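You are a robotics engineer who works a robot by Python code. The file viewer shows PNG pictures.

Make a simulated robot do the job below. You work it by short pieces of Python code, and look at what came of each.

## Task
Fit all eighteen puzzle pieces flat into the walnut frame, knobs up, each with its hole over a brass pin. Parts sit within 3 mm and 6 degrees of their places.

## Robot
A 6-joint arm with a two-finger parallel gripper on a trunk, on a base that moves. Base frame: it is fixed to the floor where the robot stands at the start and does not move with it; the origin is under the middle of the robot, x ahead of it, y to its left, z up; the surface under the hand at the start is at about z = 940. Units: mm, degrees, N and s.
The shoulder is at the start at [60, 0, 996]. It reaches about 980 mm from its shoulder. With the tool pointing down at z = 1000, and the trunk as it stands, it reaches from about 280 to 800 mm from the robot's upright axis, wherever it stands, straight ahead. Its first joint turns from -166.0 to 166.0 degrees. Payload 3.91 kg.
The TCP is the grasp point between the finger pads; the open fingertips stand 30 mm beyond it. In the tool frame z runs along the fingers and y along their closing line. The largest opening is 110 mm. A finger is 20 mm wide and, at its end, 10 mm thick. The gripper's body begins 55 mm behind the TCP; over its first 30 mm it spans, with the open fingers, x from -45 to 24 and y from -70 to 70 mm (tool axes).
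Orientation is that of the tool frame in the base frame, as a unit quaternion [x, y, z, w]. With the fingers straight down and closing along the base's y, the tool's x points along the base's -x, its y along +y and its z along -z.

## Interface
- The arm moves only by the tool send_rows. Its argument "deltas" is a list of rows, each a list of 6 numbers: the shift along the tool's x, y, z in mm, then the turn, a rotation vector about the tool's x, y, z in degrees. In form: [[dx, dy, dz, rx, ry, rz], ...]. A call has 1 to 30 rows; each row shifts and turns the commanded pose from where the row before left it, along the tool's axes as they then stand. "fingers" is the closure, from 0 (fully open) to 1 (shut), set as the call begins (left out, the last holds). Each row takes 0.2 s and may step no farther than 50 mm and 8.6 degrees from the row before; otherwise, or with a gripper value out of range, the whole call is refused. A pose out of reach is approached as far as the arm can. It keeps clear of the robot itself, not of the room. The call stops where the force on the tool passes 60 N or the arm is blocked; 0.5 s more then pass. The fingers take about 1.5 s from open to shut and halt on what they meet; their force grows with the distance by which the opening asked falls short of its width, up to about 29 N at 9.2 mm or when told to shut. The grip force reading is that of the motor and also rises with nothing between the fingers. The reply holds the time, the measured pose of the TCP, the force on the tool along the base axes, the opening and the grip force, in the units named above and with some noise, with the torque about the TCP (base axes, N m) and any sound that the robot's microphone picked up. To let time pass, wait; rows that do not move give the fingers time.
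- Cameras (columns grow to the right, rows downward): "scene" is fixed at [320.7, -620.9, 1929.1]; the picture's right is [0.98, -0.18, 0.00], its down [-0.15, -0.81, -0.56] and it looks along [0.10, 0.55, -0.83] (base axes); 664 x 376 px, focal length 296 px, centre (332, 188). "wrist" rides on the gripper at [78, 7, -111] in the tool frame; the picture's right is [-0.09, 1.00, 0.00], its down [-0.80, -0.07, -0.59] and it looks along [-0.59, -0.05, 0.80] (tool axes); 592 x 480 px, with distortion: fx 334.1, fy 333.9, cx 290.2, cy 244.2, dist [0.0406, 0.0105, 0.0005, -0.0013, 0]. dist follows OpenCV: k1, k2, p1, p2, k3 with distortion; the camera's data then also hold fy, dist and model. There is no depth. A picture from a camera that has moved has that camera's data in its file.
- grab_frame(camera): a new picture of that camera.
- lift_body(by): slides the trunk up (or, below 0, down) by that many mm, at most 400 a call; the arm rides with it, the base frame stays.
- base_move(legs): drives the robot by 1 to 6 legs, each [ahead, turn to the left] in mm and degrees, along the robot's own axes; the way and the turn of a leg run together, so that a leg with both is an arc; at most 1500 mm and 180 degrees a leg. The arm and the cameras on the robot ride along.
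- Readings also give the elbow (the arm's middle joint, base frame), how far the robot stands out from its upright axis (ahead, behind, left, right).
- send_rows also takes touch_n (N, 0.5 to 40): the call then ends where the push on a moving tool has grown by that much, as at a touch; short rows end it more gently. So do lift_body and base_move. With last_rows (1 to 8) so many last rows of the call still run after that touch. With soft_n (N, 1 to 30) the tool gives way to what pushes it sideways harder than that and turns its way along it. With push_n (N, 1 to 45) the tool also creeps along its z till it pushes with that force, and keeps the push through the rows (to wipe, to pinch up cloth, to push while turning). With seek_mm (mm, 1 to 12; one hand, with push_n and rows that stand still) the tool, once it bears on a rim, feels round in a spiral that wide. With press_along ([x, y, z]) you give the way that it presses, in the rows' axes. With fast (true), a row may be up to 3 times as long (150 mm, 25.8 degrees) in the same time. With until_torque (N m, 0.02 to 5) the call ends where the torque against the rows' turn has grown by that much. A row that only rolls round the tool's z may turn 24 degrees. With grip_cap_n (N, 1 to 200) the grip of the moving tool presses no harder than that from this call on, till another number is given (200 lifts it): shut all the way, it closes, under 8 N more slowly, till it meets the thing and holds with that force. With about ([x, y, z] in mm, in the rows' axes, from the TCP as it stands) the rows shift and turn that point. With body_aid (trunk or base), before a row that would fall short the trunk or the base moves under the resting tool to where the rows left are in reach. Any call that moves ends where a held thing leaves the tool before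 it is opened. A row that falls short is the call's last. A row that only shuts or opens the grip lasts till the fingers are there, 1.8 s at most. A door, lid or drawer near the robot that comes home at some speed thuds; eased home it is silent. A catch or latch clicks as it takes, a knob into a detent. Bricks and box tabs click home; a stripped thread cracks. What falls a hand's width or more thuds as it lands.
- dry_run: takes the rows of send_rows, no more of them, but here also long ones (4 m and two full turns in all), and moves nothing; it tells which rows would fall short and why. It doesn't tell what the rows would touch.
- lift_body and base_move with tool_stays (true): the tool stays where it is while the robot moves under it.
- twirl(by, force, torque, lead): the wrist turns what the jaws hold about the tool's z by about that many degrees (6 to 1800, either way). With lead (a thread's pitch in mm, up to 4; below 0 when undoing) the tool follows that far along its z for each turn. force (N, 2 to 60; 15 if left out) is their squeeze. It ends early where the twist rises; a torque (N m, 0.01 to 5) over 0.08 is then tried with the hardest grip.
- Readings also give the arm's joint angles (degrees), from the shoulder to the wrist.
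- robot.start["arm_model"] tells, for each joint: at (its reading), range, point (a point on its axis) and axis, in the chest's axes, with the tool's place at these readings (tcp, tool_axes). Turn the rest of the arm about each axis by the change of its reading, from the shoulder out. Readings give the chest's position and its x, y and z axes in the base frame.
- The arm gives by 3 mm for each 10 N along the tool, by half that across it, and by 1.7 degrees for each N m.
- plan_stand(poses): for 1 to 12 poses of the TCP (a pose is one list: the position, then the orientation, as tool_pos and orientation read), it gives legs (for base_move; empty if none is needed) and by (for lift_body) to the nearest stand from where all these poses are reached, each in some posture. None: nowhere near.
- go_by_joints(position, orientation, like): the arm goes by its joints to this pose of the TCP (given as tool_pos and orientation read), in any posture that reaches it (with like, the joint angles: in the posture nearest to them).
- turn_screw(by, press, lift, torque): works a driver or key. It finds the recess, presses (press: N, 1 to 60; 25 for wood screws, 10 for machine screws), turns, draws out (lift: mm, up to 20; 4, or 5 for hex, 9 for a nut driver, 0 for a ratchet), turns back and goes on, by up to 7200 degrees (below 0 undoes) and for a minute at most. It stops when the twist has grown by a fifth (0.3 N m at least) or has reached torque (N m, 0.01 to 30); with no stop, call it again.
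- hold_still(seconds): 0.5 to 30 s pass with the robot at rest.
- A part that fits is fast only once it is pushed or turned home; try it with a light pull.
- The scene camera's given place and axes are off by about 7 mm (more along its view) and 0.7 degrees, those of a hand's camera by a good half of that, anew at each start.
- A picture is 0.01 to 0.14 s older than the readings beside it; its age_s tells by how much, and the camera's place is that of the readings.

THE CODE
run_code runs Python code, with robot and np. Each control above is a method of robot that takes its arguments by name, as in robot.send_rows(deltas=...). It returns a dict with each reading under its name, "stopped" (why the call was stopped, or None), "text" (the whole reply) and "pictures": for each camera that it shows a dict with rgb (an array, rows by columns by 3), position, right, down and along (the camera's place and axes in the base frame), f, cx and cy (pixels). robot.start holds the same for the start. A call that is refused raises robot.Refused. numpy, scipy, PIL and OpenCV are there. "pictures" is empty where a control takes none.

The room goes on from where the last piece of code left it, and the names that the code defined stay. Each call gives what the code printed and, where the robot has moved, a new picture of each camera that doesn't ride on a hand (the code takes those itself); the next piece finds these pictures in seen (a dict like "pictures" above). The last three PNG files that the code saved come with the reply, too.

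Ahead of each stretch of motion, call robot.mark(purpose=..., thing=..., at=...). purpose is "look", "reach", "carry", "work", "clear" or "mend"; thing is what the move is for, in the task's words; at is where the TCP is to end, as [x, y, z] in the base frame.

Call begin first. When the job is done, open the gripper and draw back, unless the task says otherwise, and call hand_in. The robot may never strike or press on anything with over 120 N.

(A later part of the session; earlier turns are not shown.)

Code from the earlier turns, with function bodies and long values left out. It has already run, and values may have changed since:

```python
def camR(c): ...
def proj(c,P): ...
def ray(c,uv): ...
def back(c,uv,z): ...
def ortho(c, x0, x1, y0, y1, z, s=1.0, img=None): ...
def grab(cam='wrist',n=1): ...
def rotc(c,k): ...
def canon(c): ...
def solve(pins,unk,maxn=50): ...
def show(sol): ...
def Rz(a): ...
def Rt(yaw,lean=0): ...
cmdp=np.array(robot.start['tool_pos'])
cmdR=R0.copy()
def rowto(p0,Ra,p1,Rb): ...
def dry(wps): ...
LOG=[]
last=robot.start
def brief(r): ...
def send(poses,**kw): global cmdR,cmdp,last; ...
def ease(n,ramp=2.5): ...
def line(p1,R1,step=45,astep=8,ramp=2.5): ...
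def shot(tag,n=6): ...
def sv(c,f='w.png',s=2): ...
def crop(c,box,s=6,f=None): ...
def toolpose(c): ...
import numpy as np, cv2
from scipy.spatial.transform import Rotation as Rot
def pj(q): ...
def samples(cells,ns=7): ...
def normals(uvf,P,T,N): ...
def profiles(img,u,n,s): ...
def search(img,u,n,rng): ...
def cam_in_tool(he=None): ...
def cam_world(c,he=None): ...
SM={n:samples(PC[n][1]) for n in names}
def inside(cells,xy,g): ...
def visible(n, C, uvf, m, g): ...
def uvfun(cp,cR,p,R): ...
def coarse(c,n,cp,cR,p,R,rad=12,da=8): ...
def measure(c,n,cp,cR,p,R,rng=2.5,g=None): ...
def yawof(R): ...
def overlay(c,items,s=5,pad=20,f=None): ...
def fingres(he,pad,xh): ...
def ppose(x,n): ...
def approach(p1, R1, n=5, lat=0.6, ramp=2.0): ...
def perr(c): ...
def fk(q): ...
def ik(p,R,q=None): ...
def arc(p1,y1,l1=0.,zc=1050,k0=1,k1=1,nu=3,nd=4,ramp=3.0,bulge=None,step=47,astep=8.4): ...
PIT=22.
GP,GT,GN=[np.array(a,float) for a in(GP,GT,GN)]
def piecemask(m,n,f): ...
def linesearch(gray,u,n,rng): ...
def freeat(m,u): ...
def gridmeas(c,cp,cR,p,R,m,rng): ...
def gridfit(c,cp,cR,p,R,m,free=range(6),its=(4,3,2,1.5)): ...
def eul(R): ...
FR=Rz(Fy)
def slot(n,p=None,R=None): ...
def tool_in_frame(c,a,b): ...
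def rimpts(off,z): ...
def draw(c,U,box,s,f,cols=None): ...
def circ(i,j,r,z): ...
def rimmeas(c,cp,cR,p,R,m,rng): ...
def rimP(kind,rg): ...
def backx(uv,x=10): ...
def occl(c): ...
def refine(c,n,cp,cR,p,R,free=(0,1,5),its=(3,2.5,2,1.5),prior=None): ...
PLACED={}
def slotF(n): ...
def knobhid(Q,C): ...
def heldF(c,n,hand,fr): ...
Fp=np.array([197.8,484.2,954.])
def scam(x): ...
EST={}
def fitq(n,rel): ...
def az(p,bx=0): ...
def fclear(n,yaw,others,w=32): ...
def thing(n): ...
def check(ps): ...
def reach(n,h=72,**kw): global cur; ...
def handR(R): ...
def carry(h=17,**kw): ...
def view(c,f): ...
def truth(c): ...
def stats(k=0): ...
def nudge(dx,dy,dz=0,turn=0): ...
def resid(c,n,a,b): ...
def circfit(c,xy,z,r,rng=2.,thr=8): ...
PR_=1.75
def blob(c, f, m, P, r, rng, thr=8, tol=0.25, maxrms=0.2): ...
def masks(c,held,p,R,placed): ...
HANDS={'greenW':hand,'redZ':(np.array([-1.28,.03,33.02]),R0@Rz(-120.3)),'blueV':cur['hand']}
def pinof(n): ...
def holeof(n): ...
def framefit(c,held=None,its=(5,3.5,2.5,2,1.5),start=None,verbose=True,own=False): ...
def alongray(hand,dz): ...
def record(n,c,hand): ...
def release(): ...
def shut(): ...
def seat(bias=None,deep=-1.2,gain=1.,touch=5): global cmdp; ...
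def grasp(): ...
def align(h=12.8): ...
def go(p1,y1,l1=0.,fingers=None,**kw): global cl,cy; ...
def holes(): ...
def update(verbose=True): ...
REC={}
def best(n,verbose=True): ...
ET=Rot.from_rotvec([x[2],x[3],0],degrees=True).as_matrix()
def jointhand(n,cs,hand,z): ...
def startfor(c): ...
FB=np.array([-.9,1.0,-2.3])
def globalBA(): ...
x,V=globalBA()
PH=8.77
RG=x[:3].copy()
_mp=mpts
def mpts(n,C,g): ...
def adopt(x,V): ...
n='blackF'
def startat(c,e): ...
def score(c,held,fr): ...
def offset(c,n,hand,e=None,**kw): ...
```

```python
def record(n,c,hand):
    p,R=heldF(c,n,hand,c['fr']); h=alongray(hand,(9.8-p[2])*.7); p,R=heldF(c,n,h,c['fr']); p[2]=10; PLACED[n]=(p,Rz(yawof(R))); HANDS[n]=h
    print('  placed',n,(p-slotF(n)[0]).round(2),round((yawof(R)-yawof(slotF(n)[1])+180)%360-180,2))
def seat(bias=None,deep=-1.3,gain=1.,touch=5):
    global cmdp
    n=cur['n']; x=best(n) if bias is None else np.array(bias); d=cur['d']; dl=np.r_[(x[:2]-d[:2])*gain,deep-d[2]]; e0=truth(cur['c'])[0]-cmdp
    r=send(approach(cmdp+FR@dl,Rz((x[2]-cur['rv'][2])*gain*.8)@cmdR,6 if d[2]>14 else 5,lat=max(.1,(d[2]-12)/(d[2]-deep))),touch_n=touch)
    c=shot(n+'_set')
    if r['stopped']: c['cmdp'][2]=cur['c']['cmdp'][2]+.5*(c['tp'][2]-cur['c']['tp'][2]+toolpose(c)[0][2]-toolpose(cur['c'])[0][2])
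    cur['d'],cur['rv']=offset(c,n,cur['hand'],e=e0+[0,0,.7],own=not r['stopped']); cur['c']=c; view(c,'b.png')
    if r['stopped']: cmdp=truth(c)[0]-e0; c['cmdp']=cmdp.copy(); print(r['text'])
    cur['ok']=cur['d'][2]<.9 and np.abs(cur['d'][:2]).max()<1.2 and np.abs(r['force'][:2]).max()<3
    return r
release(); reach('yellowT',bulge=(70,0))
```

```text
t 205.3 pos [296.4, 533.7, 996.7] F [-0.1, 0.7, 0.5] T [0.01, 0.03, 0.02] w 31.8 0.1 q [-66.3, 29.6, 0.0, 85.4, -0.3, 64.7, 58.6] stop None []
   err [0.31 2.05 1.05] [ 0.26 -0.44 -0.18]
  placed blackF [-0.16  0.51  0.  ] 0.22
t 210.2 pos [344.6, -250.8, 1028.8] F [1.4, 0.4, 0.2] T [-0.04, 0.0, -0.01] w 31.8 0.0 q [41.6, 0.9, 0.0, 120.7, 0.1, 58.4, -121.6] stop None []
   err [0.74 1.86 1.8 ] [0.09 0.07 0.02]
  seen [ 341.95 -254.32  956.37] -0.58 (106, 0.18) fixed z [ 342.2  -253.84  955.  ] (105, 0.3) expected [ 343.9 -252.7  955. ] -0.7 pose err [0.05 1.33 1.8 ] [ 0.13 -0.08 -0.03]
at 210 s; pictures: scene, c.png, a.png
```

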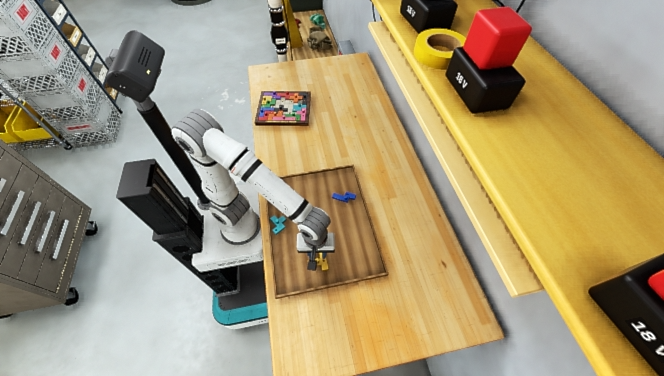

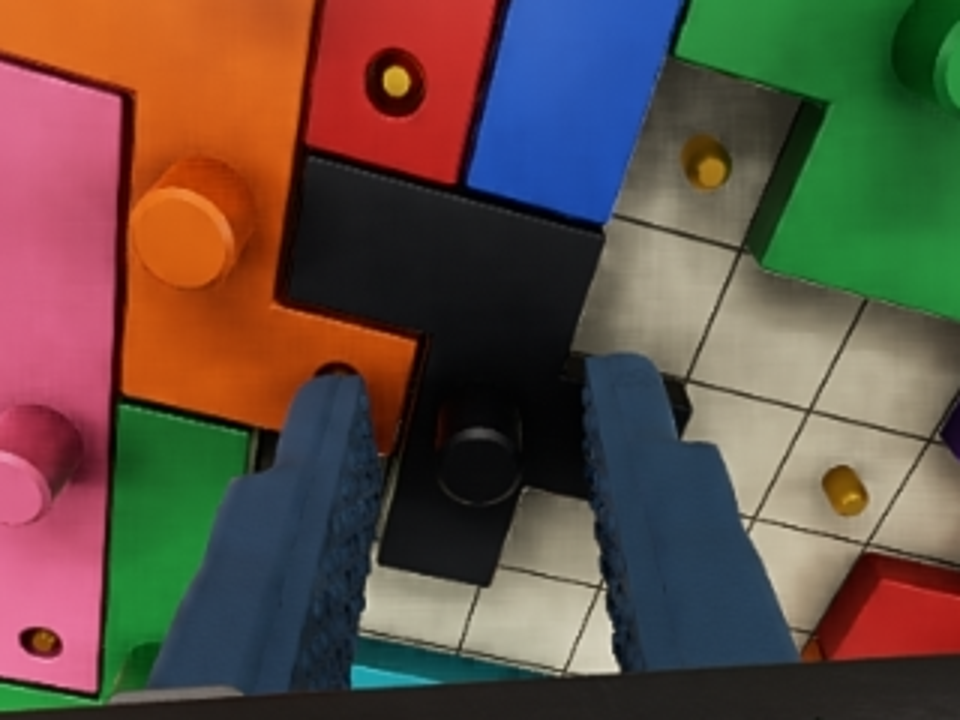

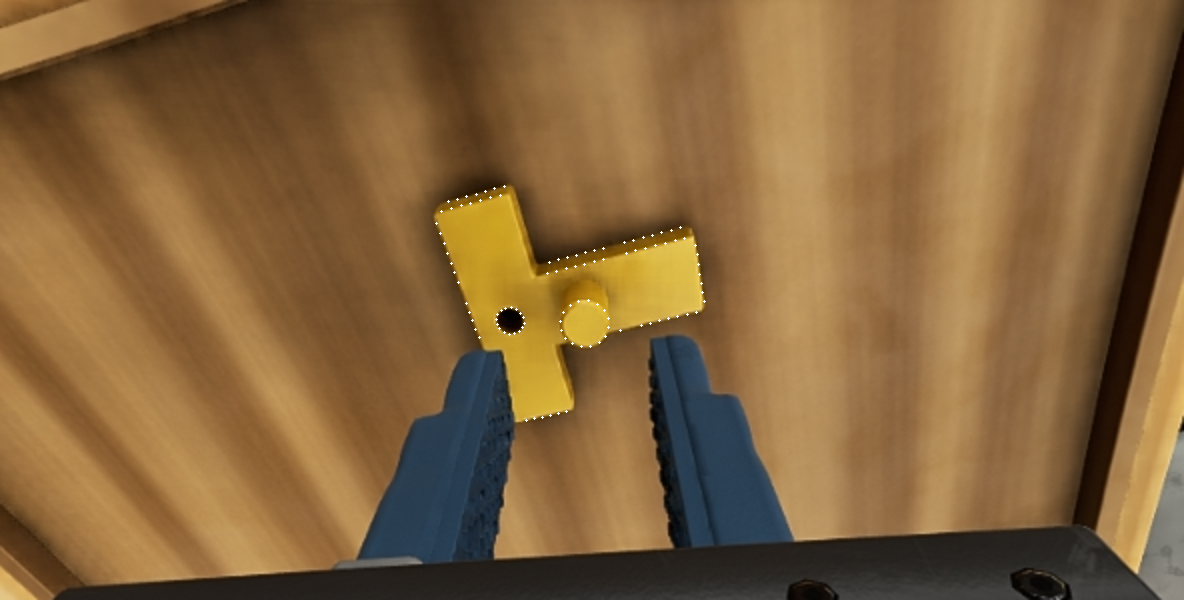

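```python
FB=np.array([-.4,1.0,-1.2])
grasp(); carry(h=16,bulge=(60,0)); adopt(*globalBA()); best('yellowT')
```

```text
t 211.4 pos [341.3, -253.1, 987.5] F [0.7, -0.4, 0.0] T [0.02, 0.01, 0.03] w 31.8 0.0 q [42.0, 3.8, 0.0, 124.4, 0.1, 51.8, -122.0] stop None []
   err [-0.6   2.55 -0.87] [-0.07  0.09  0.02]
  before grip [ 0.89 -0.1  32.08] (101, 0.17)
t 212.2 pos [341.3, -253.2, 987.4] F [0.7, 0.7, 0.5] T [0.01, -0.03, -0.04] w 11.7 29.2 q [42.0, 3.8, 0.0, 124.4, 0.1, 51.8, -122.1] stop None []
   err [-0.6   2.45 -0.97] [ 0.07 -0.09  0.02]
  in hand [ 0.68  0.24 32.08] [ -0.1    0.08 -80.62] (93, 0.19)
t 217.4 pos [340.3, 523.3, 1013.6] F [0.8, -0.2, -1.0] T [0.0, -0.04, 0.01] w 11.6 28.8 q [-61.8, 30.4, 0.0, 81.5, 0.2, 67.8, 82.8] stop None []
   err [-0.4   1.14  2.72] [0.25 0.07 0.16]
  now in hand [ 0.51  0.05 32.08] -80.55 (90, 0.24) | free z [ 0.77  0.15 31.4 ] (91, 0.17)
  joint [ 0.74  0.22 31.73] -80.62
  frame: d [-0.   -0.    0.    0.    0.01  0.  ] n [55, 36, 6, 5] rms 0.15 sd [0.02 0.02 0.05 0.04 0.05 0.02]
  offset from seat (frame axes) [-0.36  0.   17.34] turn [0.24 0.04 0.17] | true-cmd [-0.11 -1.02  2.19] scores [112. 112. 112.]
rim,pin,top [ 0.02  7.96 16.01  8.71  9.34] [0.01 0.03 0.02 0.03 0.04]
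{'greenW': [0.02, -0.23], 'redZ': [0.29, -0.12], 'blueV': [-0.12, 0.24], 'yellowP': [-0.03, 0.39], 'purpleN': [-0.71, 0.2], 'redY': [0.3, -0.51], 'blackL': [-0.08, -0.87], 'orangeX': [-0.43, -0.64], 'tealP': [0.15, -0.04], 'pinkY': [0.34, -0.2], 'greenL': [-0.12, -0.32], 'pinkI': [-0.79, 0.1], 'orangeZ': [-0.17, 0.02], 'blackF': [-0.45, 0.67]}
  aim [ 0.04 -0.06 -0.09] least gap 1.19 overall 0.5
at 217 s; pictures: scene, b.png
```

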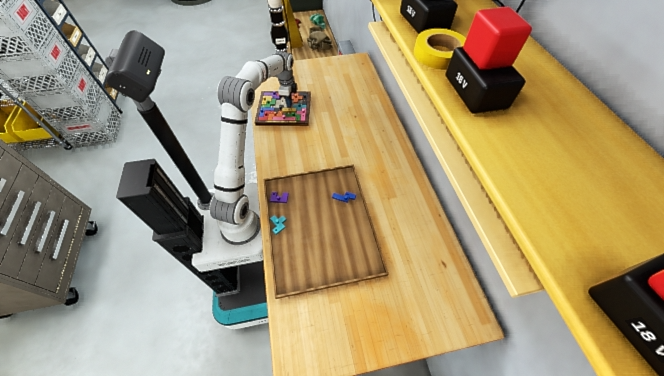

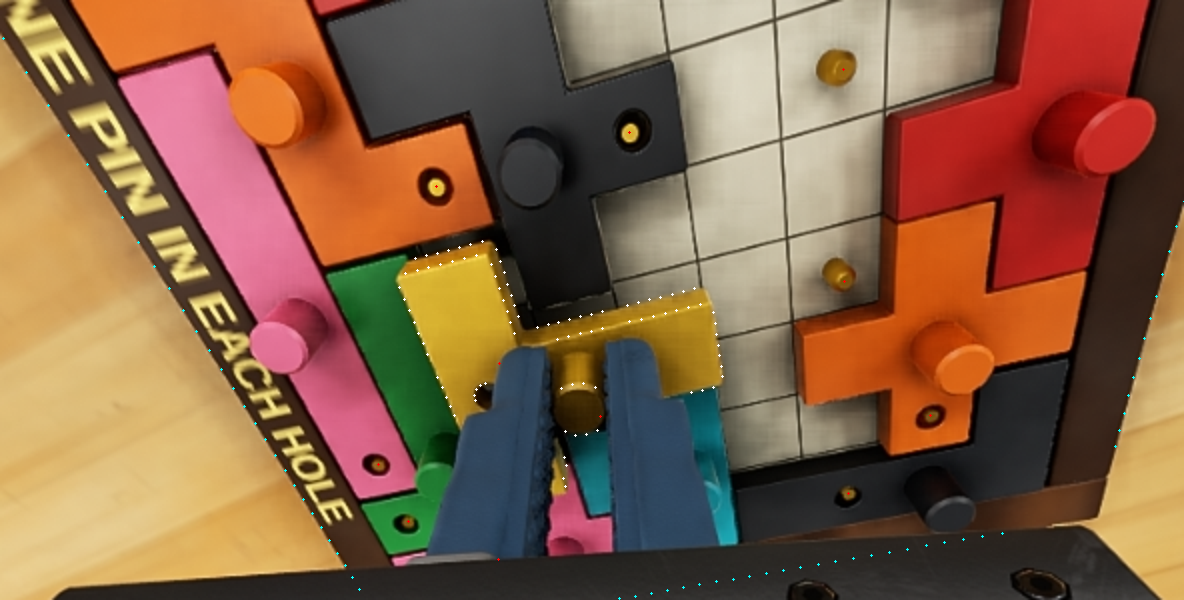

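```python
r=seat(bias=(.15,-.35,-.05),gain=.85); print(cur['ok'])
if cur['ok']: release(); reach('blueN')
```

```text
t 218.8 pos [339.8, 523.8, 996.2] F [-0.6, 0.3, 2.0] T [-0.08, -0.03, 0.01] w 11.6 29.0 q [-61.8, 31.3, 0.0, 82.9, 0.1, 65.7, 82.8] stop None []
   err [-1.26  2.02  3.96] [ 0.23 -0.04  0.31]
  frame: d [-0.  0. -0. -0.  0. -0.] n [51, 23, 4, 3] rms 0.19 sd [0.03 0.02 0.05 0.04 0.07 0.02]
  offset from seat (frame axes) [0.12 0.32 0.2 ] turn [0.27 0.03 0.19] | true-cmd [ 0.06 -0.45  3.69] scores [83. 83. 57.]
True
t 219.6 pos [340.1, 523.5, 994.6] F [-0.2, -0.5, 0.4] T [0.0, -0.04, 0.01] w 32.0 0.1 q [-61.8, 31.4, 0.0, 82.9, 0.1, 65.6, 82.9] stop None []
   err [-0.96  1.72  2.36] [ 0.23 -0.04  0.31]
  placed yellowT [0.26 0.28 0.  ] 0.19
t 223.6 pos [493.2, -23.5, 1028.1] F [-0.8, -0.4, 0.9] T [-0.02, -0.02, -0.03] w 32.0 0.1 q [3.2, 8.1, 0.0, 112.0, 0.4, 59.7, 81.5] stop None []
   err [0.18 0.43 1.1 ] [ 0.25 -0.07 -0.06]
  seen [493.05 -23.6  954.8 ] -31.27 (110, 0.18) fixed z [493.06 -23.53 955.  ] (111, 0.19) expected [493.  -23.9 955. ] -32.7 pose err [-0.07  0.88  0.97] [ 0.39 -0.07 -0.08]
at 224 s; pictures: scene, b.png, c.png, a.png
```

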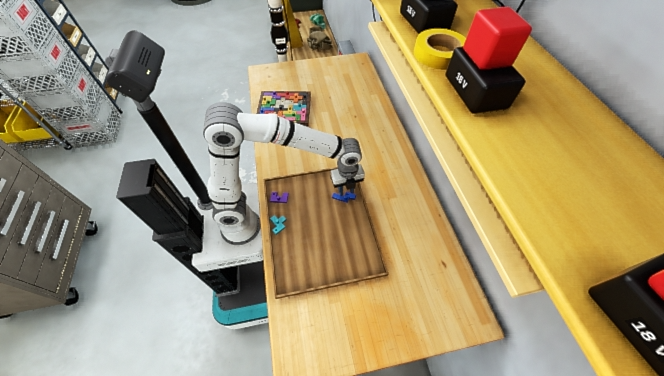

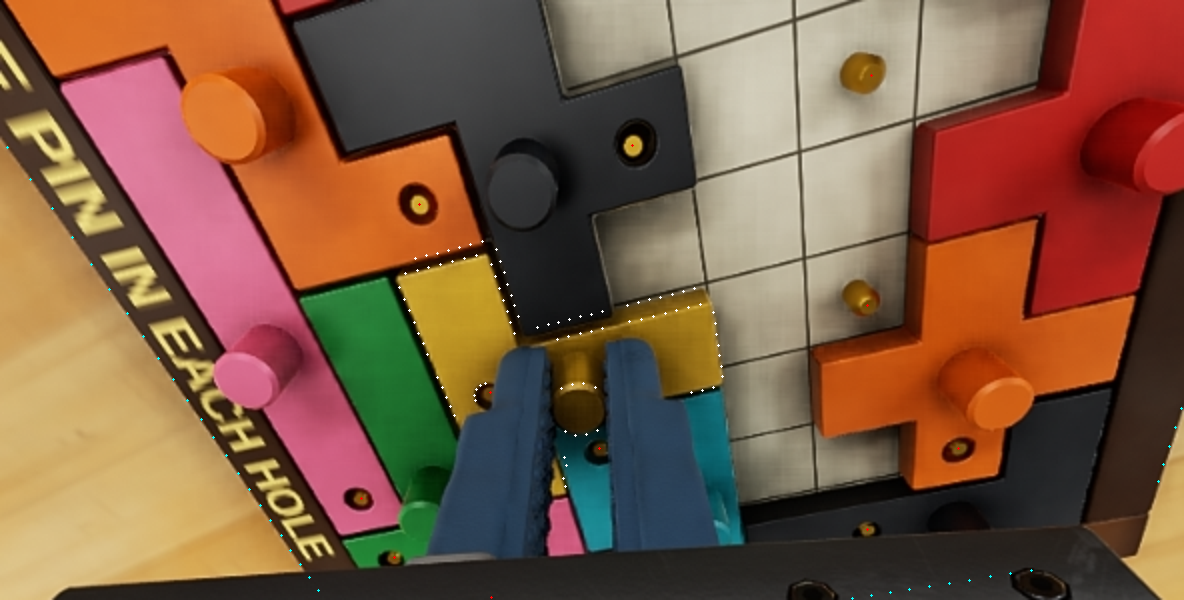

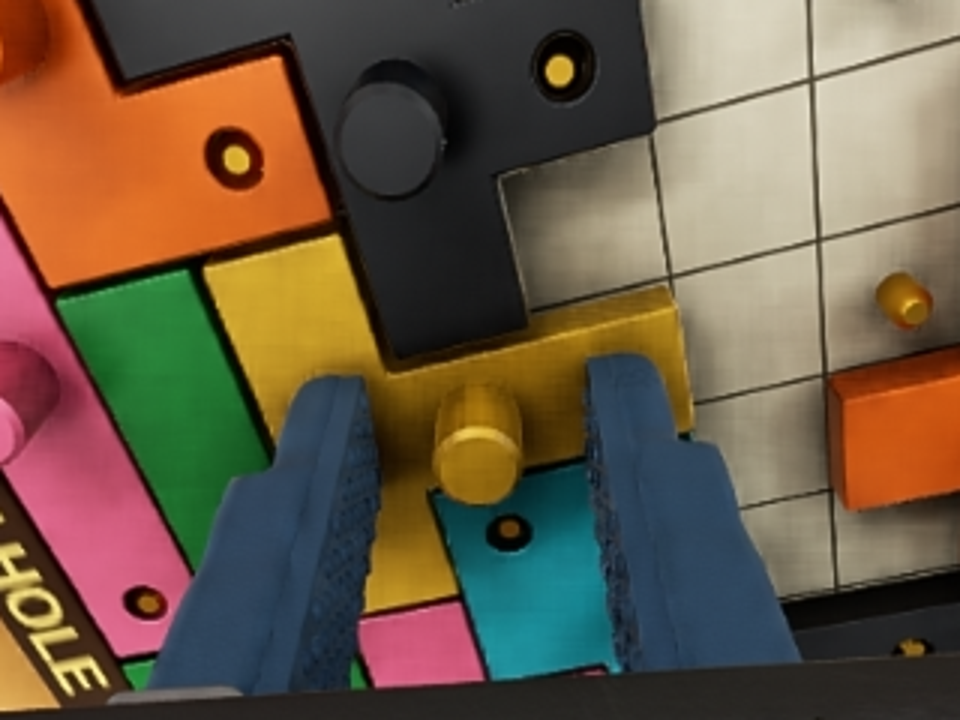

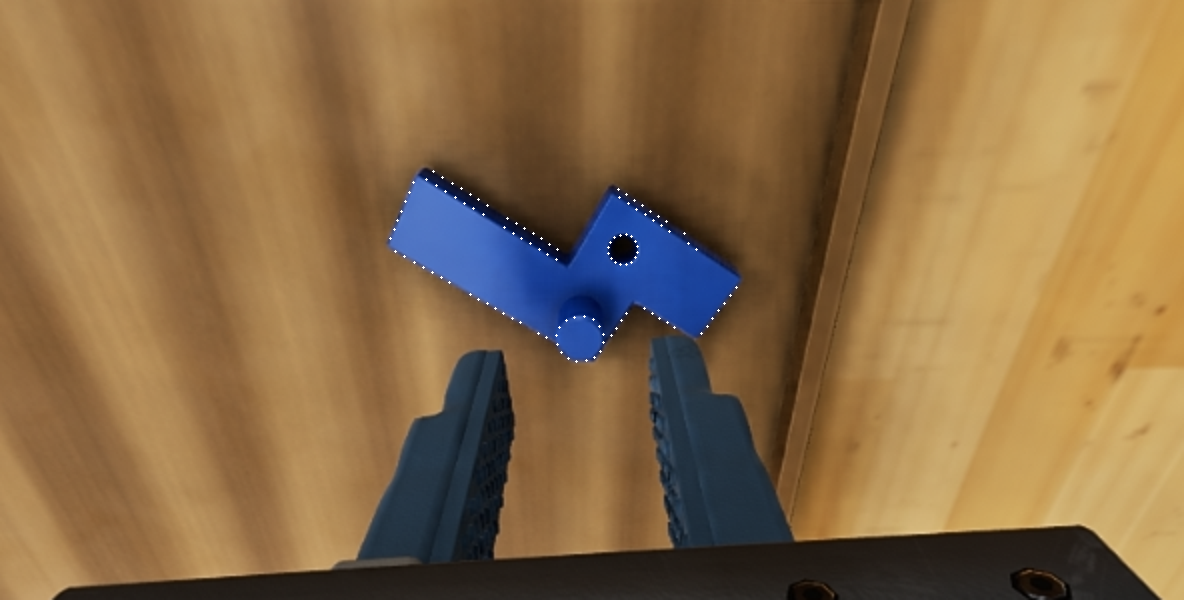

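```python
FB=np.array([-.5,.9,-1.5])
grasp(); carry(h=16); adopt(*globalBA()); best('blueN')
```

```text
t 224.7 pos [493.7, -24.0, 987.9] F [0.1, 0.4, -0.1] T [-0.01, 0.03, 0.02] w 32.0 0.2 q [3.4, 10.8, 0.0, 115.3, 0.4, 53.7, 81.4] stop None []
   err [0.57 0.48 0.27] [ 0.25 -0.07  0.11]
  before grip [ 0.28  0.27 33.38] (126, 0.25)
t 225.7 pos [494.1, -24.0, 988.4] F [-0.2, -1.1, 0.8] T [-0.02, 0.0, -0.01] w 11.7 29.1 q [3.4, 10.8, 0.0, 115.2, 0.4, 53.8, 81.3] stop None []
   err [0.97 0.48 0.77] [ 0.25 -0.07  0.11]
  in hand [ 0.33 -0.06 33.57] [-0.23  0.06 53.74] (125, 0.24)
t 230.2 pos [331.5, 592.7, 1013.9] F [0.5, -0.6, -0.2] T [0.01, 0.0, 0.05] w 11.7 29.0 q [-65.4, 39.5, 0.0, 65.7, 0.0, 74.5, 41.0] stop None []
   err [-0.87  0.86  1.83] [ 0.25 -0.06  0.1 ]
  now in hand [ 0.45  0.07 33.58] 53.75 (123, 0.3) | free z [ 0.64  0.09 33.04] (123, 0.26)
  joint [ 0.56  0.01 33.22] 53.67
  frame: d [ 0.   -0.    0.    0.01 -0.01  0.  ] n [24, 37, 7, 6] rms 0.14 sd [0.02 0.02 0.05 0.05 0.05 0.01]
  offset from seat (frame axes) [-0.29 -0.16 16.76] turn [ 0.01 -0.19 -0.1 ] | true-cmd [ 0.33 -1.15  1.92] scores [99. 99. 99.]
rim,pin,top [ 0.03  7.99 16.    8.66  9.31] [0.01 0.03 0.02 0.02 0.04]
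{'greenW': [0.02, -0.23], 'redZ': [0.25, -0.07], 'blueV': [-0.12, 0.24], 'yellowP': [-0.03, 0.39], 'purpleN': [-0.71, 0.21], 'redY': [0.31, -0.48], 'blackL': [-0.09, -0.87], 'orangeX': [-0.42, -0.62], 'tealP': [0.17, -0.08], 'pinkY': [0.34, -0.22], 'greenL': [-0.12, -0.34], 'pinkI': [-0.81, 0.09], 'orangeZ': [-0.18, 0.04], 'blackF': [-0.45, 0.66], 'yellowT': [0.42, 0.05]}
  aim [-0.09  0.03  0.19] least gap 0.51 overall 0.51
at 230 s; pictures: scene, b.png
```

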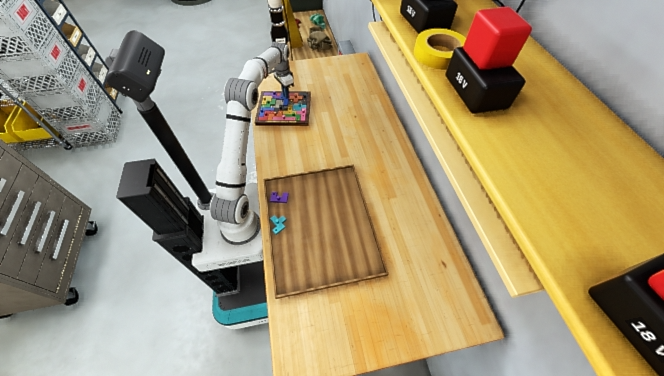

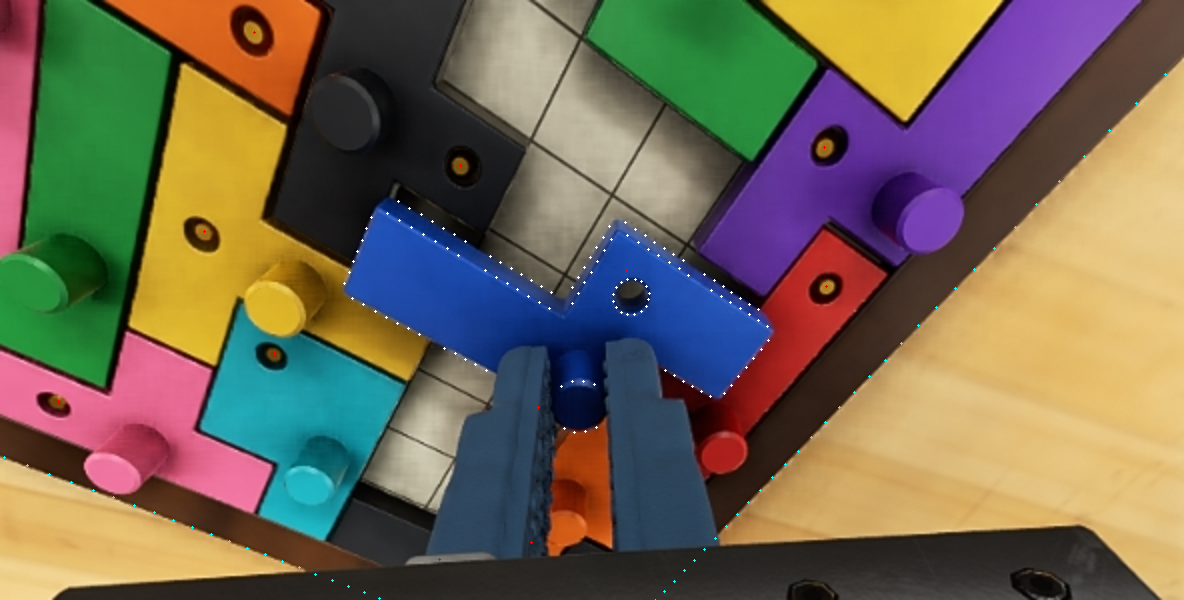

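```python
PH=8.68; TOP=9.32
r=seat(gain=.7,touch=4.5); print(cur['ok'])
```

```text
aim [-0.09  0.03  0.19] least gap 0.51 overall 0.51
t 231.5 pos [331.9, 594.5, 997.1] F [1.3, 0.4, 2.5] T [-0.07, 0.0, -0.01] w 11.7 29.1 q [-65.4, 40.2, 0.0, 67.1, 0.0, 72.4, 41.0] stop None []
   err [-0.64  2.56  3.09] [ 0.25 -0.06 -0.06]
  frame: d [ 0. -0.  0.  0. -0.  0.] n [19, 24, 7, 4] rms 0.13 sd [0.02 0.02 0.05 0.05 0.06 0.02]
  offset from seat (frame axes) [-0.3   0.38  0.14] turn [ 0.07 -0.28 -0.14] | true-cmd [ 0.21 -0.74  3.35] scores [80. 80. 80.]
True
at 232 s; pictures: scene, b.png
```

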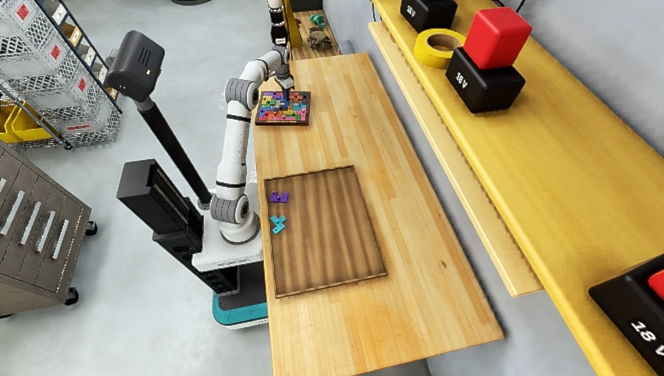

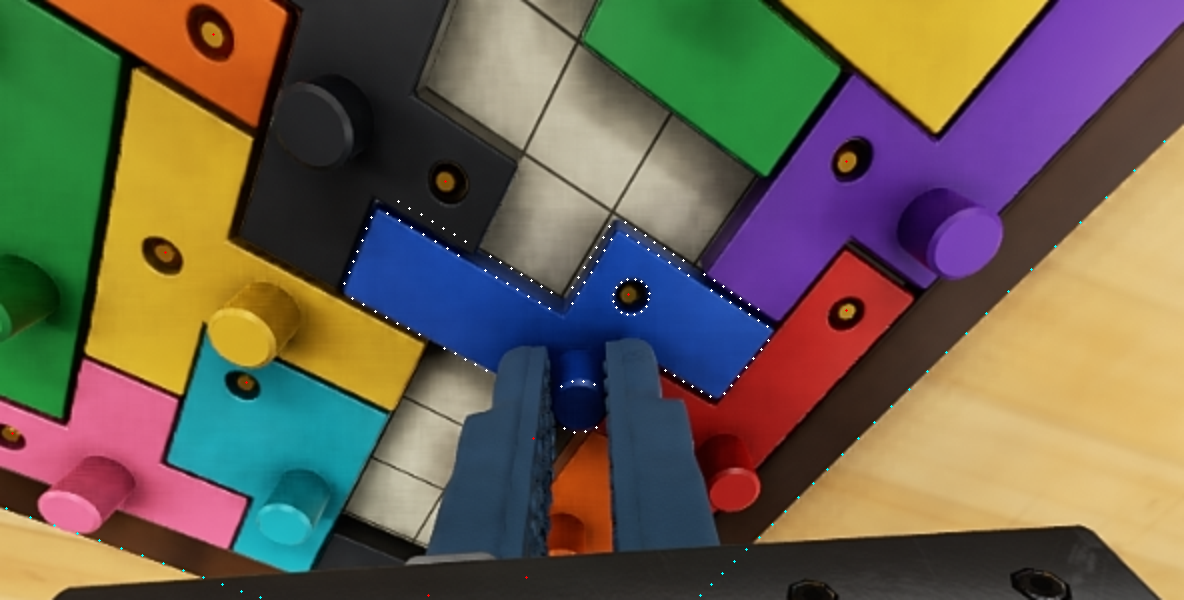

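```python
release()
c=[c for c in LOG if c['tag']=='tealP_hover'][0]; cm=cam_world(c); a,b=coarse(c,'purpleU',*cm,EST['purpleU'][0],Rz(-15),rad=7,da=2.6); a,b,q=refine(c,'purpleU',*cm,a,b); print(a,yawof(b),q)
def P7(p,yaw): return [float(v) for v in np.r_[p,Rot.from_matrix(Rt(yaw)).as_quat()]]
poses=[P7((236,23,z),-30) for z in(987,1048)]+[P7((220,-78,z),20) for z in(987,1048)]+[P7(np.r_[slot(n)[0][:2],z],-26.5) for n in('purpleU','tealF') for z in(996,1048)]
print(robot.plan_stand(poses=poses)['text'])
for bx in(90,100,110):
    print(bx,[ik(np.array(p[:3])+[bx,0,0],Rot.from_quat(p[3:]).as_matrix())[0][[1,2]].round(0).tolist() for p in poses])
```

```text
t 232.3 pos [331.0, 592.5, 994.7] F [-1.0, 1.1, 0.2] T [-0.01, 0.0, 0.02] w 31.8 0.0 q [-65.4, 40.3, 0.0, 67.3, 0.0, 72.2, 41.0] stop None []
   err [-1.54  0.56  0.69] [ 0.25 -0.06 -0.06]
  placed blueN [-0.2   0.44  0.  ] -0.14
[236.20084608  22.52140723 955.        ] -15.08626432220524 (149, 0.23)
legs: [[0.0, -63.4], [-167.7, 0.0], [0.0, 63.4]]
by: 0.0
90 [[-12.0, 141.0], [-17.0, 134.0], [-13.0, 141.0], [-18.0, 135.0], [47.0, 55.0], [46.0, 48.0], [41.0, 65.0], [40.0, 60.0]]
100 [[-10.0, 139.0], [-15.0, 133.0], [-11.0, 140.0], [-16.0, 133.0], [48.0, 53.0], [48.0, 45.0], [42.0, 64.0], [41.0, 58.0]]
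110 [[-9.0, 138.0], [-14.0, 132.0], [-10.0, 139.0], [-15.0, 132.0], [49.0, 50.0], [50.0, 42.0], [43.0, 62.0], [42.0, 56.0]]
at 232 s; pictures: scene, c.png
```

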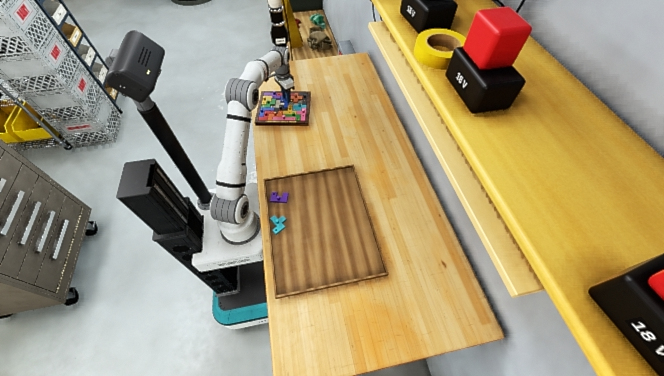

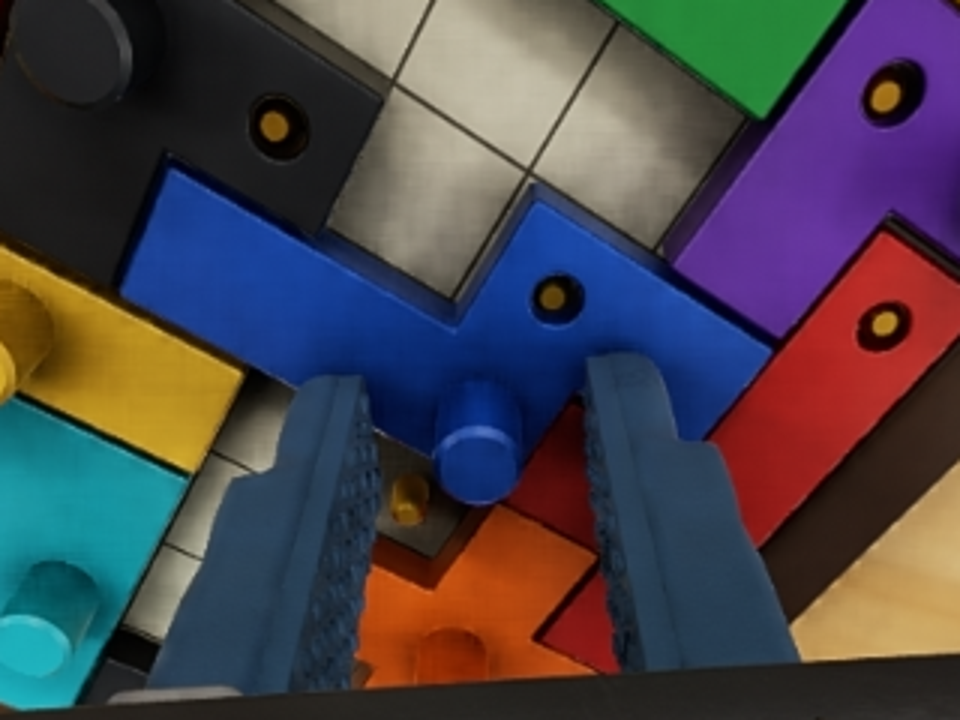

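```python
for bx in(92,108):
    B=np.array([bx,0,0]); su=slot('purpleU')[0]; sf=slot('tealF')[0]
    w=[(cmdp+[0,0,50],cmdR),(B+(236,23,1045),Rt(-30)),(B+(236,23,986),Rt(-30)),(B+(236,23,1048),Rt(-30)),(B+(*su[:2],1048),Rt(-27)),(B+(*su[:2],994),Rt(-27)),(B+(*su[:2],1048),Rt(-27)),(B+(250,0,1045),Rt(15)),(B+(220,-78,1045),Rt(20)),(B+(220,-78,986),Rt(20)),(B+(220,-78,1048),Rt(20)),(B+(240,0,1048),Rt(15)),(B+(*sf[:2],1048),Rt(-26)),(B+(*sf[:2],994),Rt(-26))]
    check(w)
EST['purpleU']=(np.array([236,23,955.]),-15.); n='purpleU'
robot.mark(purpose='reach',thing=thing(n),at=[236,23,988])
go((336,23,1035),-30,0,zc=1045); before=last; cb=shot('U_beforebase')
r=robot.base_move(legs=[[-100,0]]); last=r; print(before['robot x, y, heading'],before['chest position']); print(r['text'])
c=shot('purpleU_hover'); print(toolpose(cb)[0],toolpose(c)[0],eul(toolpose(c)[1]@toolpose(cb)[1].T)); sv(c)
```

```text
Traceback (most recent call last):
  File "code74", line 5, in <module>
    check(w)
    ~~~~~^^^
  File "code23", line 26, in check
    if 'every row is in reach' not in t: raise RuntimeError(t)
                                         ^^^^^^^^^^^^^^^^^^^^^
RuntimeError: would fall short: row 9, 10, 11, 12, 13, 14 (row 9: the arm would meet the robot's body; short by 42.0 mm and 3.0 degrees; another posture of the arm reaches the last pose; with body_aid the robot looks for a place from which the rows are in reach)
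at 232 s; pictures: scene
```

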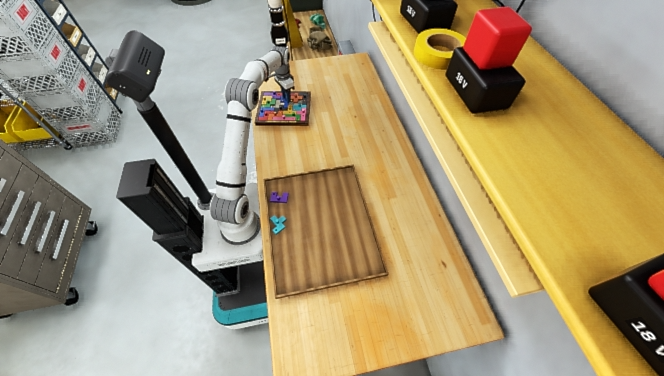

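```python
for bx in(100,110,120,130):
    B=np.array([bx,0,0]); o=[]
    for z in(986,1005,1020,1035,1048):
        w=[(cmdp+[0,0,50],cmdR),(B+(270,0,1045),Rt(15)),(B+(260,-78,z),Rt(20)),(B+(220,-78,z),Rt(20))]
        o.append((z,'every row' in dry(w)))
    o2=[(z,'every row' in dry([(cmdp+[0,0,50],cmdR),(B+(*su[:2],z),Rt(-27))])) for z in(1035,1048)]
    print(bx,o,o2,ik(B+(*su[:2],1040),Rt(-27))[0].round(0))
```

```text
100 [(986, True), (1005, True), (1020, True), (1035, True), (1048, True)] [(1035, True), (1048, True)] [-54.  48.  47.  -0.  86.  81.]
110 [(986, True), (1005, True), (1020, True), (1035, True), (1048, True)] [(1035, True), (1048, True)] [-53.  49.  44.  -0.  87.  80.]
120 [(986, True), (1005, True), (1020, True), (1035, True), (1048, True)] [(1035, True), (1048, True)] [-52.  51.  40.  -0.  88.  79.]
130 [(986, True), (1005, True), (1020, True), (1035, True), (1048, True)] [(1035, True), (1048, True)] [-52.  53.  37.  -0.  90.  79.]
at 232 s; pictures: scene
```

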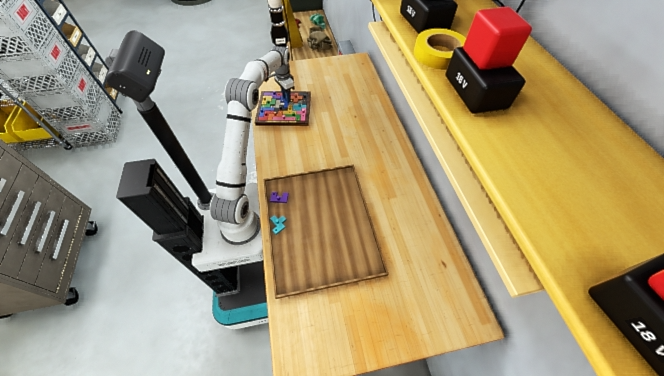

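```python
EST['purpleU']=(np.array([236,23,955.]),-15.); n='purpleU'
robot.mark(purpose='reach',thing=thing(n),at=[236,23,988])
go((354,23,1032),-30,0,zc=1045); before=last; cb=shot('U_beforebase')
r=robot.base_move(legs=[[-118,0]]); last=r; print(before['robot x, y, heading'],before['chest position']); print(r['text'])
c=shot('purpleU_hover'); print(toolpose(cb)[0],toolpose(c)[0],eul(toolpose(c)[1]@toolpose(cb)[1].T)); sv(c)
```

```text
t 236.3 pos [353.6, 23.3, 1033.5] F [-0.3, 0.0, 1.0] T [-0.01, 0.0, -0.01] w 31.8 0.0 q [-4.6, -11.9, 0.0, 132.5, 0.2, 58.9, 34.4] stop None []
   err [-0.4  0.3  1.5] [ 0.24 -0.42  0.09]
[-0.2, 2.2, 0.0] [0.6, 1.2, 994.9]
clock: 237.5
tool_pos: [231.9, 23.2, 1034.5]
orientation: [0.259, 0.966, 0.003, 0.003]
force: [-0.4, -0.2, 0.2]
ft_torque: [-0.02, -0.03, 0.02]
grip_width: 31.8
finger_force: 0.2
joint angles: [-4.5, -11.8, 0.0, 132.4, 0.2, 59.1, 34.3]
elbow: [-102.4, -5.3, 1395.2]
trunk travel left (down, up): [-421.0, 189.0]
robot x, y, heading: [-117.4, -0.2, -0.0]
stands out: [400.0, 260.0, 263.0, 263.0]
chest position: [-119.5, 0.1, 995.4]
chest axes: [[1.0, -0.0006, 0.0013], [0.0006, 1.0, 0.0], [-0.0013, 0.0, 1.0]]
[ 353.26456116   24.02149225 1033.86105545] [ 232.22647899   24.04166031 1034.43059963] [-0.    0.03  0.02]
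at 238 s; pictures: scene, w.png
```

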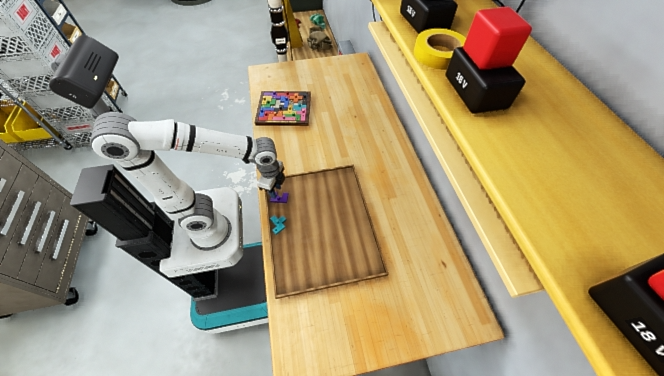

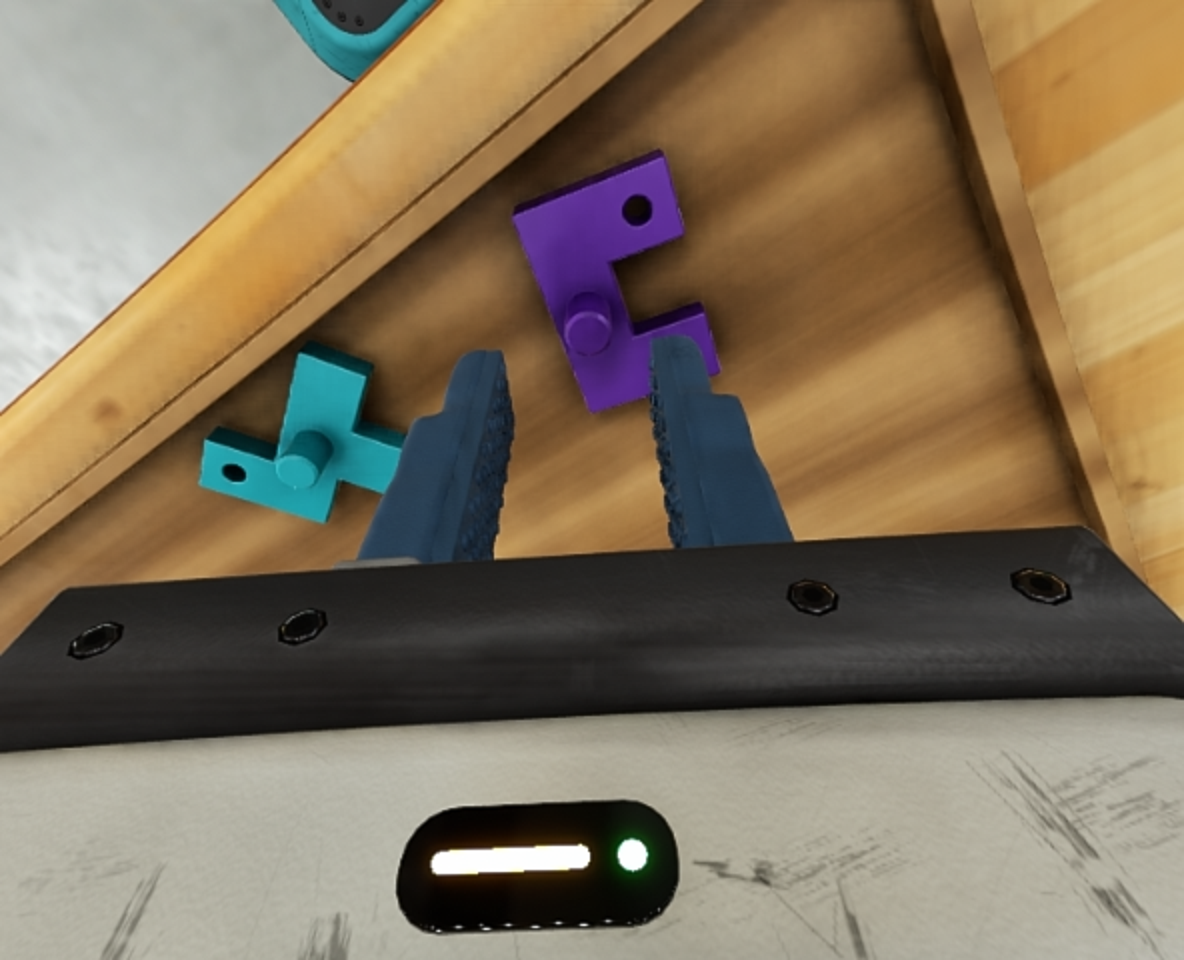

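```python
def see(c,n,rad=9):
    cm=cam_world(c); a,b=coarse(c,n,*cm,EST[n][0],Rz(EST[n][1]),rad=rad,da=6.5); a,b,q=refine(c,n,*cm,a,b); a2,b2,q2=refine(c,n,*cm,a,b,free=(0,1,2,5),prior=np.array([0,0,.3,0])); print(n,a.round(2),round(yawof(b),2),q,a2.round(2),q2); return a2,b2
a,b=see(c,'purpleU'); f_,fR=see(c,'tealF'); EST['tealF']=(np.r_[f_[:2],955],yawof(fR))
cmdp=cmdp+[-120.6,-.6,.3]; c['cmdp']=cmdp.copy(); CH=np.array([-120.,.3,995.])
cur=dict(n='purpleU',p=a,R=b,c=c)
grasp(); print([perr(k) for k in LOG[-4:]],last['chest position'],last['chest axes'])
```

```text
purpleU [235.33  24.58 955.  ] -15.1 (119, 0.34) [235.13  24.68 955.79] (119, 0.29)
tealF [221.17 -77.2  955.  ] 31.16 (104, 0.17) [221.07 -76.76 955.52] (104, 0.16)
t 238.8 pos [237.1, 24.0, 987.7] F [-0.4, 0.1, -0.2] T [0.07, 0.0, 0.03] w 31.8 0.0 q [-4.6, -7.5, 0.0, 136.5, 0.2, 50.8, 34.4] stop None []
   err [0.8  0.96 0.24] [ 0.11 -0.03 -0.02]
  before grip [ 1.26 -0.5  32.59] (97, 0.38)
t 239.5 pos [236.9, 24.0, 988.2] F [0.3, 0.0, 0.6] T [0.0, 0.06, 0.01] w 11.7 29.2 q [-4.6, -7.5, 0.0, 136.5, 0.2, 50.9, 34.4] stop None []
   err [0.6  0.96 0.74] [ 0.11 -0.03 -0.02]
  in hand [ 1.41  0.01 32.34] [-0.13  0.08 15.28] (98, 0.33)
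[(array([-0.74,  1.02,  1.86]), array([ 0.11, -0.31, -0.06])), (array([-1.17,  1.64,  2.13]), array([ 0.11, -0.28, -0.03])), (array([ 1.71, -0.03,  1.88]), array([ 0.11, -0.11, -0.15])), (array([1.5 , 0.03, 2.39]), array([ 0.09, -0.11, -0.16]))] [-120.2, -0.6, 996.6] [[1.0, -0.0006, 0.0], [0.0006, 1.0, 0.0], [0.0, 0.0, 1.0]]
at 240 s; pictures: scene
```

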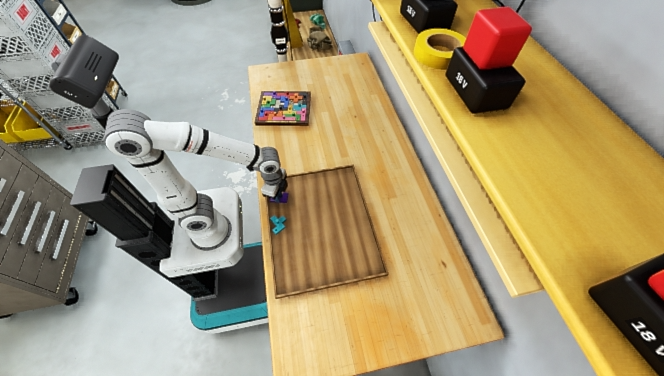

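```python
FB=np.array([-1.0,.6,-2.0])
carry(h=17,zc=1045); best('purpleU')
```

```text
t 243.5 pos [370.4, 559.9, 1016.5] F [-0.2, 0.0, -0.6] T [0.0, 0.01, -0.03] w 11.6 29.3 q [-52.5, 50.9, 0.0, 44.6, -0.1, 84.4, 79.5] stop None []
   err [-0.99 -0.22  5.16] [ 0.08 -0.14  0.07]
  now in hand [ 1.41  0.13 32.34] 15.41 (95, 0.31) | free z [ 1.34  0.14 32.61] (96, 0.31)
  joint [ 1.4   0.11 32.37] 15.38
  frame: d [ 0.    0.   -0.    0.    0.02 -0.  ] n [0, 39, 7, 7] rms 0.12 sd [0.03 0.03 0.05 0.04 0.07 0.03]
  offset from seat (frame axes) [ 1.   -1.51 18.84] turn [-0.2  -0.1   0.17] | true-cmd [ 1.35 -2.31  3.88] scores [78. 29. 78.]
  aim [-0.24 -0.23 -0.25] least gap 0.83 overall 0.81
at 243 s; pictures: scene, b.png
```

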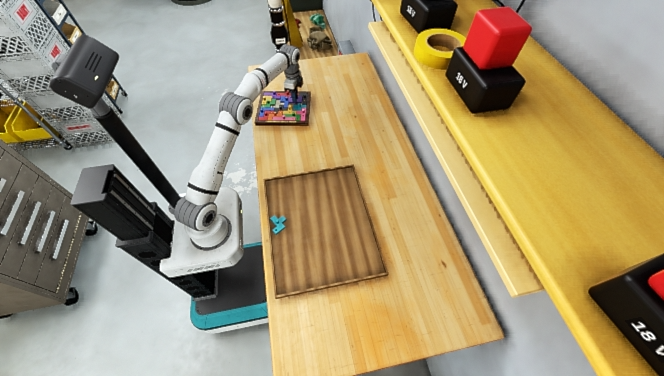

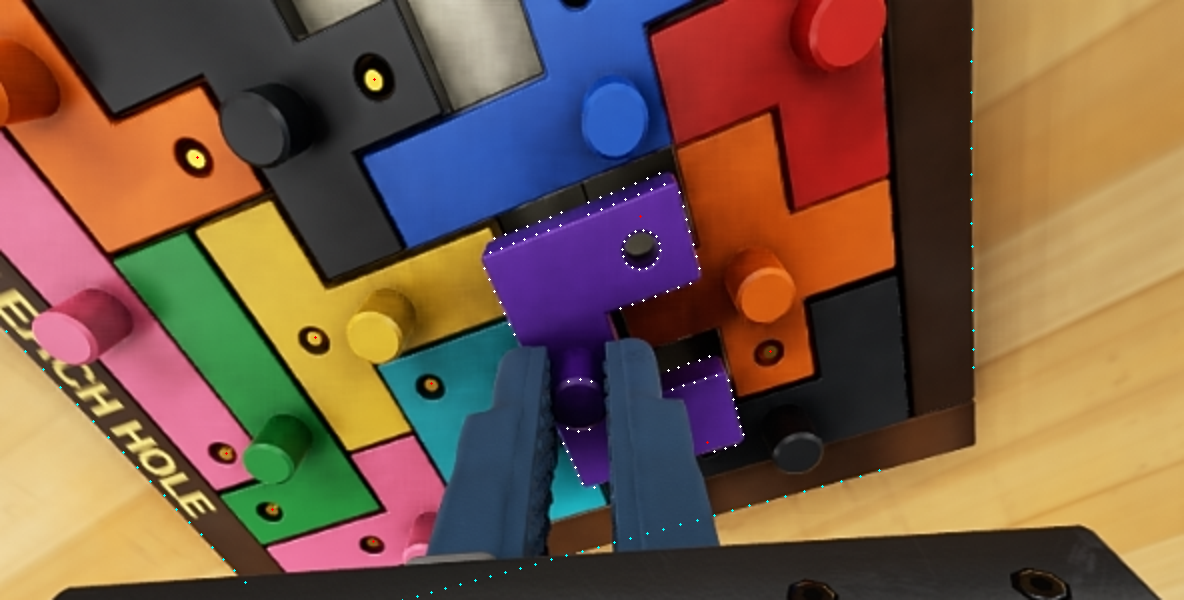

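```python
def align(h=12.3,gain=.8):
    n=cur['n']; x=best(n); d=cur['d']; e0=truth(cur['c'])[0]-cmdp
    r=send(approach(cmdp+FR@np.r_[(x[:2]-d[:2])*gain,h-d[2]],Rz((x[2]-cur['rv'][2])*.7)@cmdR,3))
    c=shot(n+'_low'); cur['d'],cur['rv']=offset(c,n,cur['hand'],e=e0); cur['c']=c; return np.abs(cur['d'][:2]-x[:2]).max()
if align()<1.: r=seat(gain=.55,touch=4.5); print(cur['ok'])
```

```text
aim [-0.24 -0.23 -0.25] least gap 0.83 overall 0.81
t 244.4 pos [369.7, 562.2, 1009.6] F [-0.1, -0.7, -1.1] T [-0.03, -0.01, 0.01] w 11.6 29.1 q [-52.7, 51.1, 0.0, 45.2, -0.1, 83.6, 79.7] stop None []
   err [-0.92  0.88  4.8 ] [ 0.08 -0.14  0.37]
  frame: d [ 0.    0.    0.   -0.    0.01 -0.  ] n [0, 36, 7, 6] rms 0.12 sd [0.03 0.03 0.04 0.03 0.07 0.03]
  offset from seat (frame axes) [-0.63  0.08 12.6 ] turn [-0.21 -0.09  0.17] | true-cmd [ 0.85 -1.62  4.18] scores [77. 77. 77.]
  aim [-0.24 -0.23 -0.25] least gap 0.83 overall 0.81
t 246.3 pos [371.0, 562.9, 997.4] F [-0.3, 0.0, 0.7] T [0.01, -0.01, -0.02] w 11.6 28.6 q [-52.7, 51.3, 0.0, 46.7, -0.1, 81.9, 80.2] stop stopped in row 5: the force on the tool changed by as much as was asked; the commanded pose now lies on the row's line, as far along as the tool got []
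   err [0.2  1.79 6.5 ] [0.   0.   0.08]
  frame: d [ 0. -0.  0.  0.  0. -0.] n [0, 30, 6, 6] rms 0.11 sd [0.03 0.03 0.04 0.03 0.06 0.02]
  offset from seat (frame axes) [-0.52  0.55  0.2 ] turn [-0.21 -0.13 -0.28] | true-cmd [ 0.85 -0.98  4.63] scores [65. 65. 65.]
clock: 246.3
tool_pos: [371.0, 562.9, 997.4]
orientation: [0.238, 0.971, 0.0, 0.0]
force: [-0.3, 0.0, 0.7]
ft_torque: [0.01, -0.01, -0.02]
grip_width: 11.6
finger_force: 28.6
joint angles: [-52.7, 51.3, 0.0, 46.7, -0.1, 81.9, 80.2]
elbow: [146.3, 266.1, 1217.6]
joints allow a turn about the tool's z of: [90.0, -250.0]
trunk travel left (down, up): [-421.0, 189.0]
robot x, y, heading: [-117.6, -0.2, -0.0]
stands out: [544.0, 260.0, 628.0, 263.0]
chest position: [-120.2, -0.6, 996.6]
chest axes: [[1.0, -0.0007, -0.0001], [0.0007, 1.0, 0.0], [0.0001, 0.0, 1.0]]
stopped in row 5: the force on the tool changed by as much as was asked; the commanded pose now lies on the row's line, as far along as the tool got
True
at 246 s; pictures: scene, b.png
```

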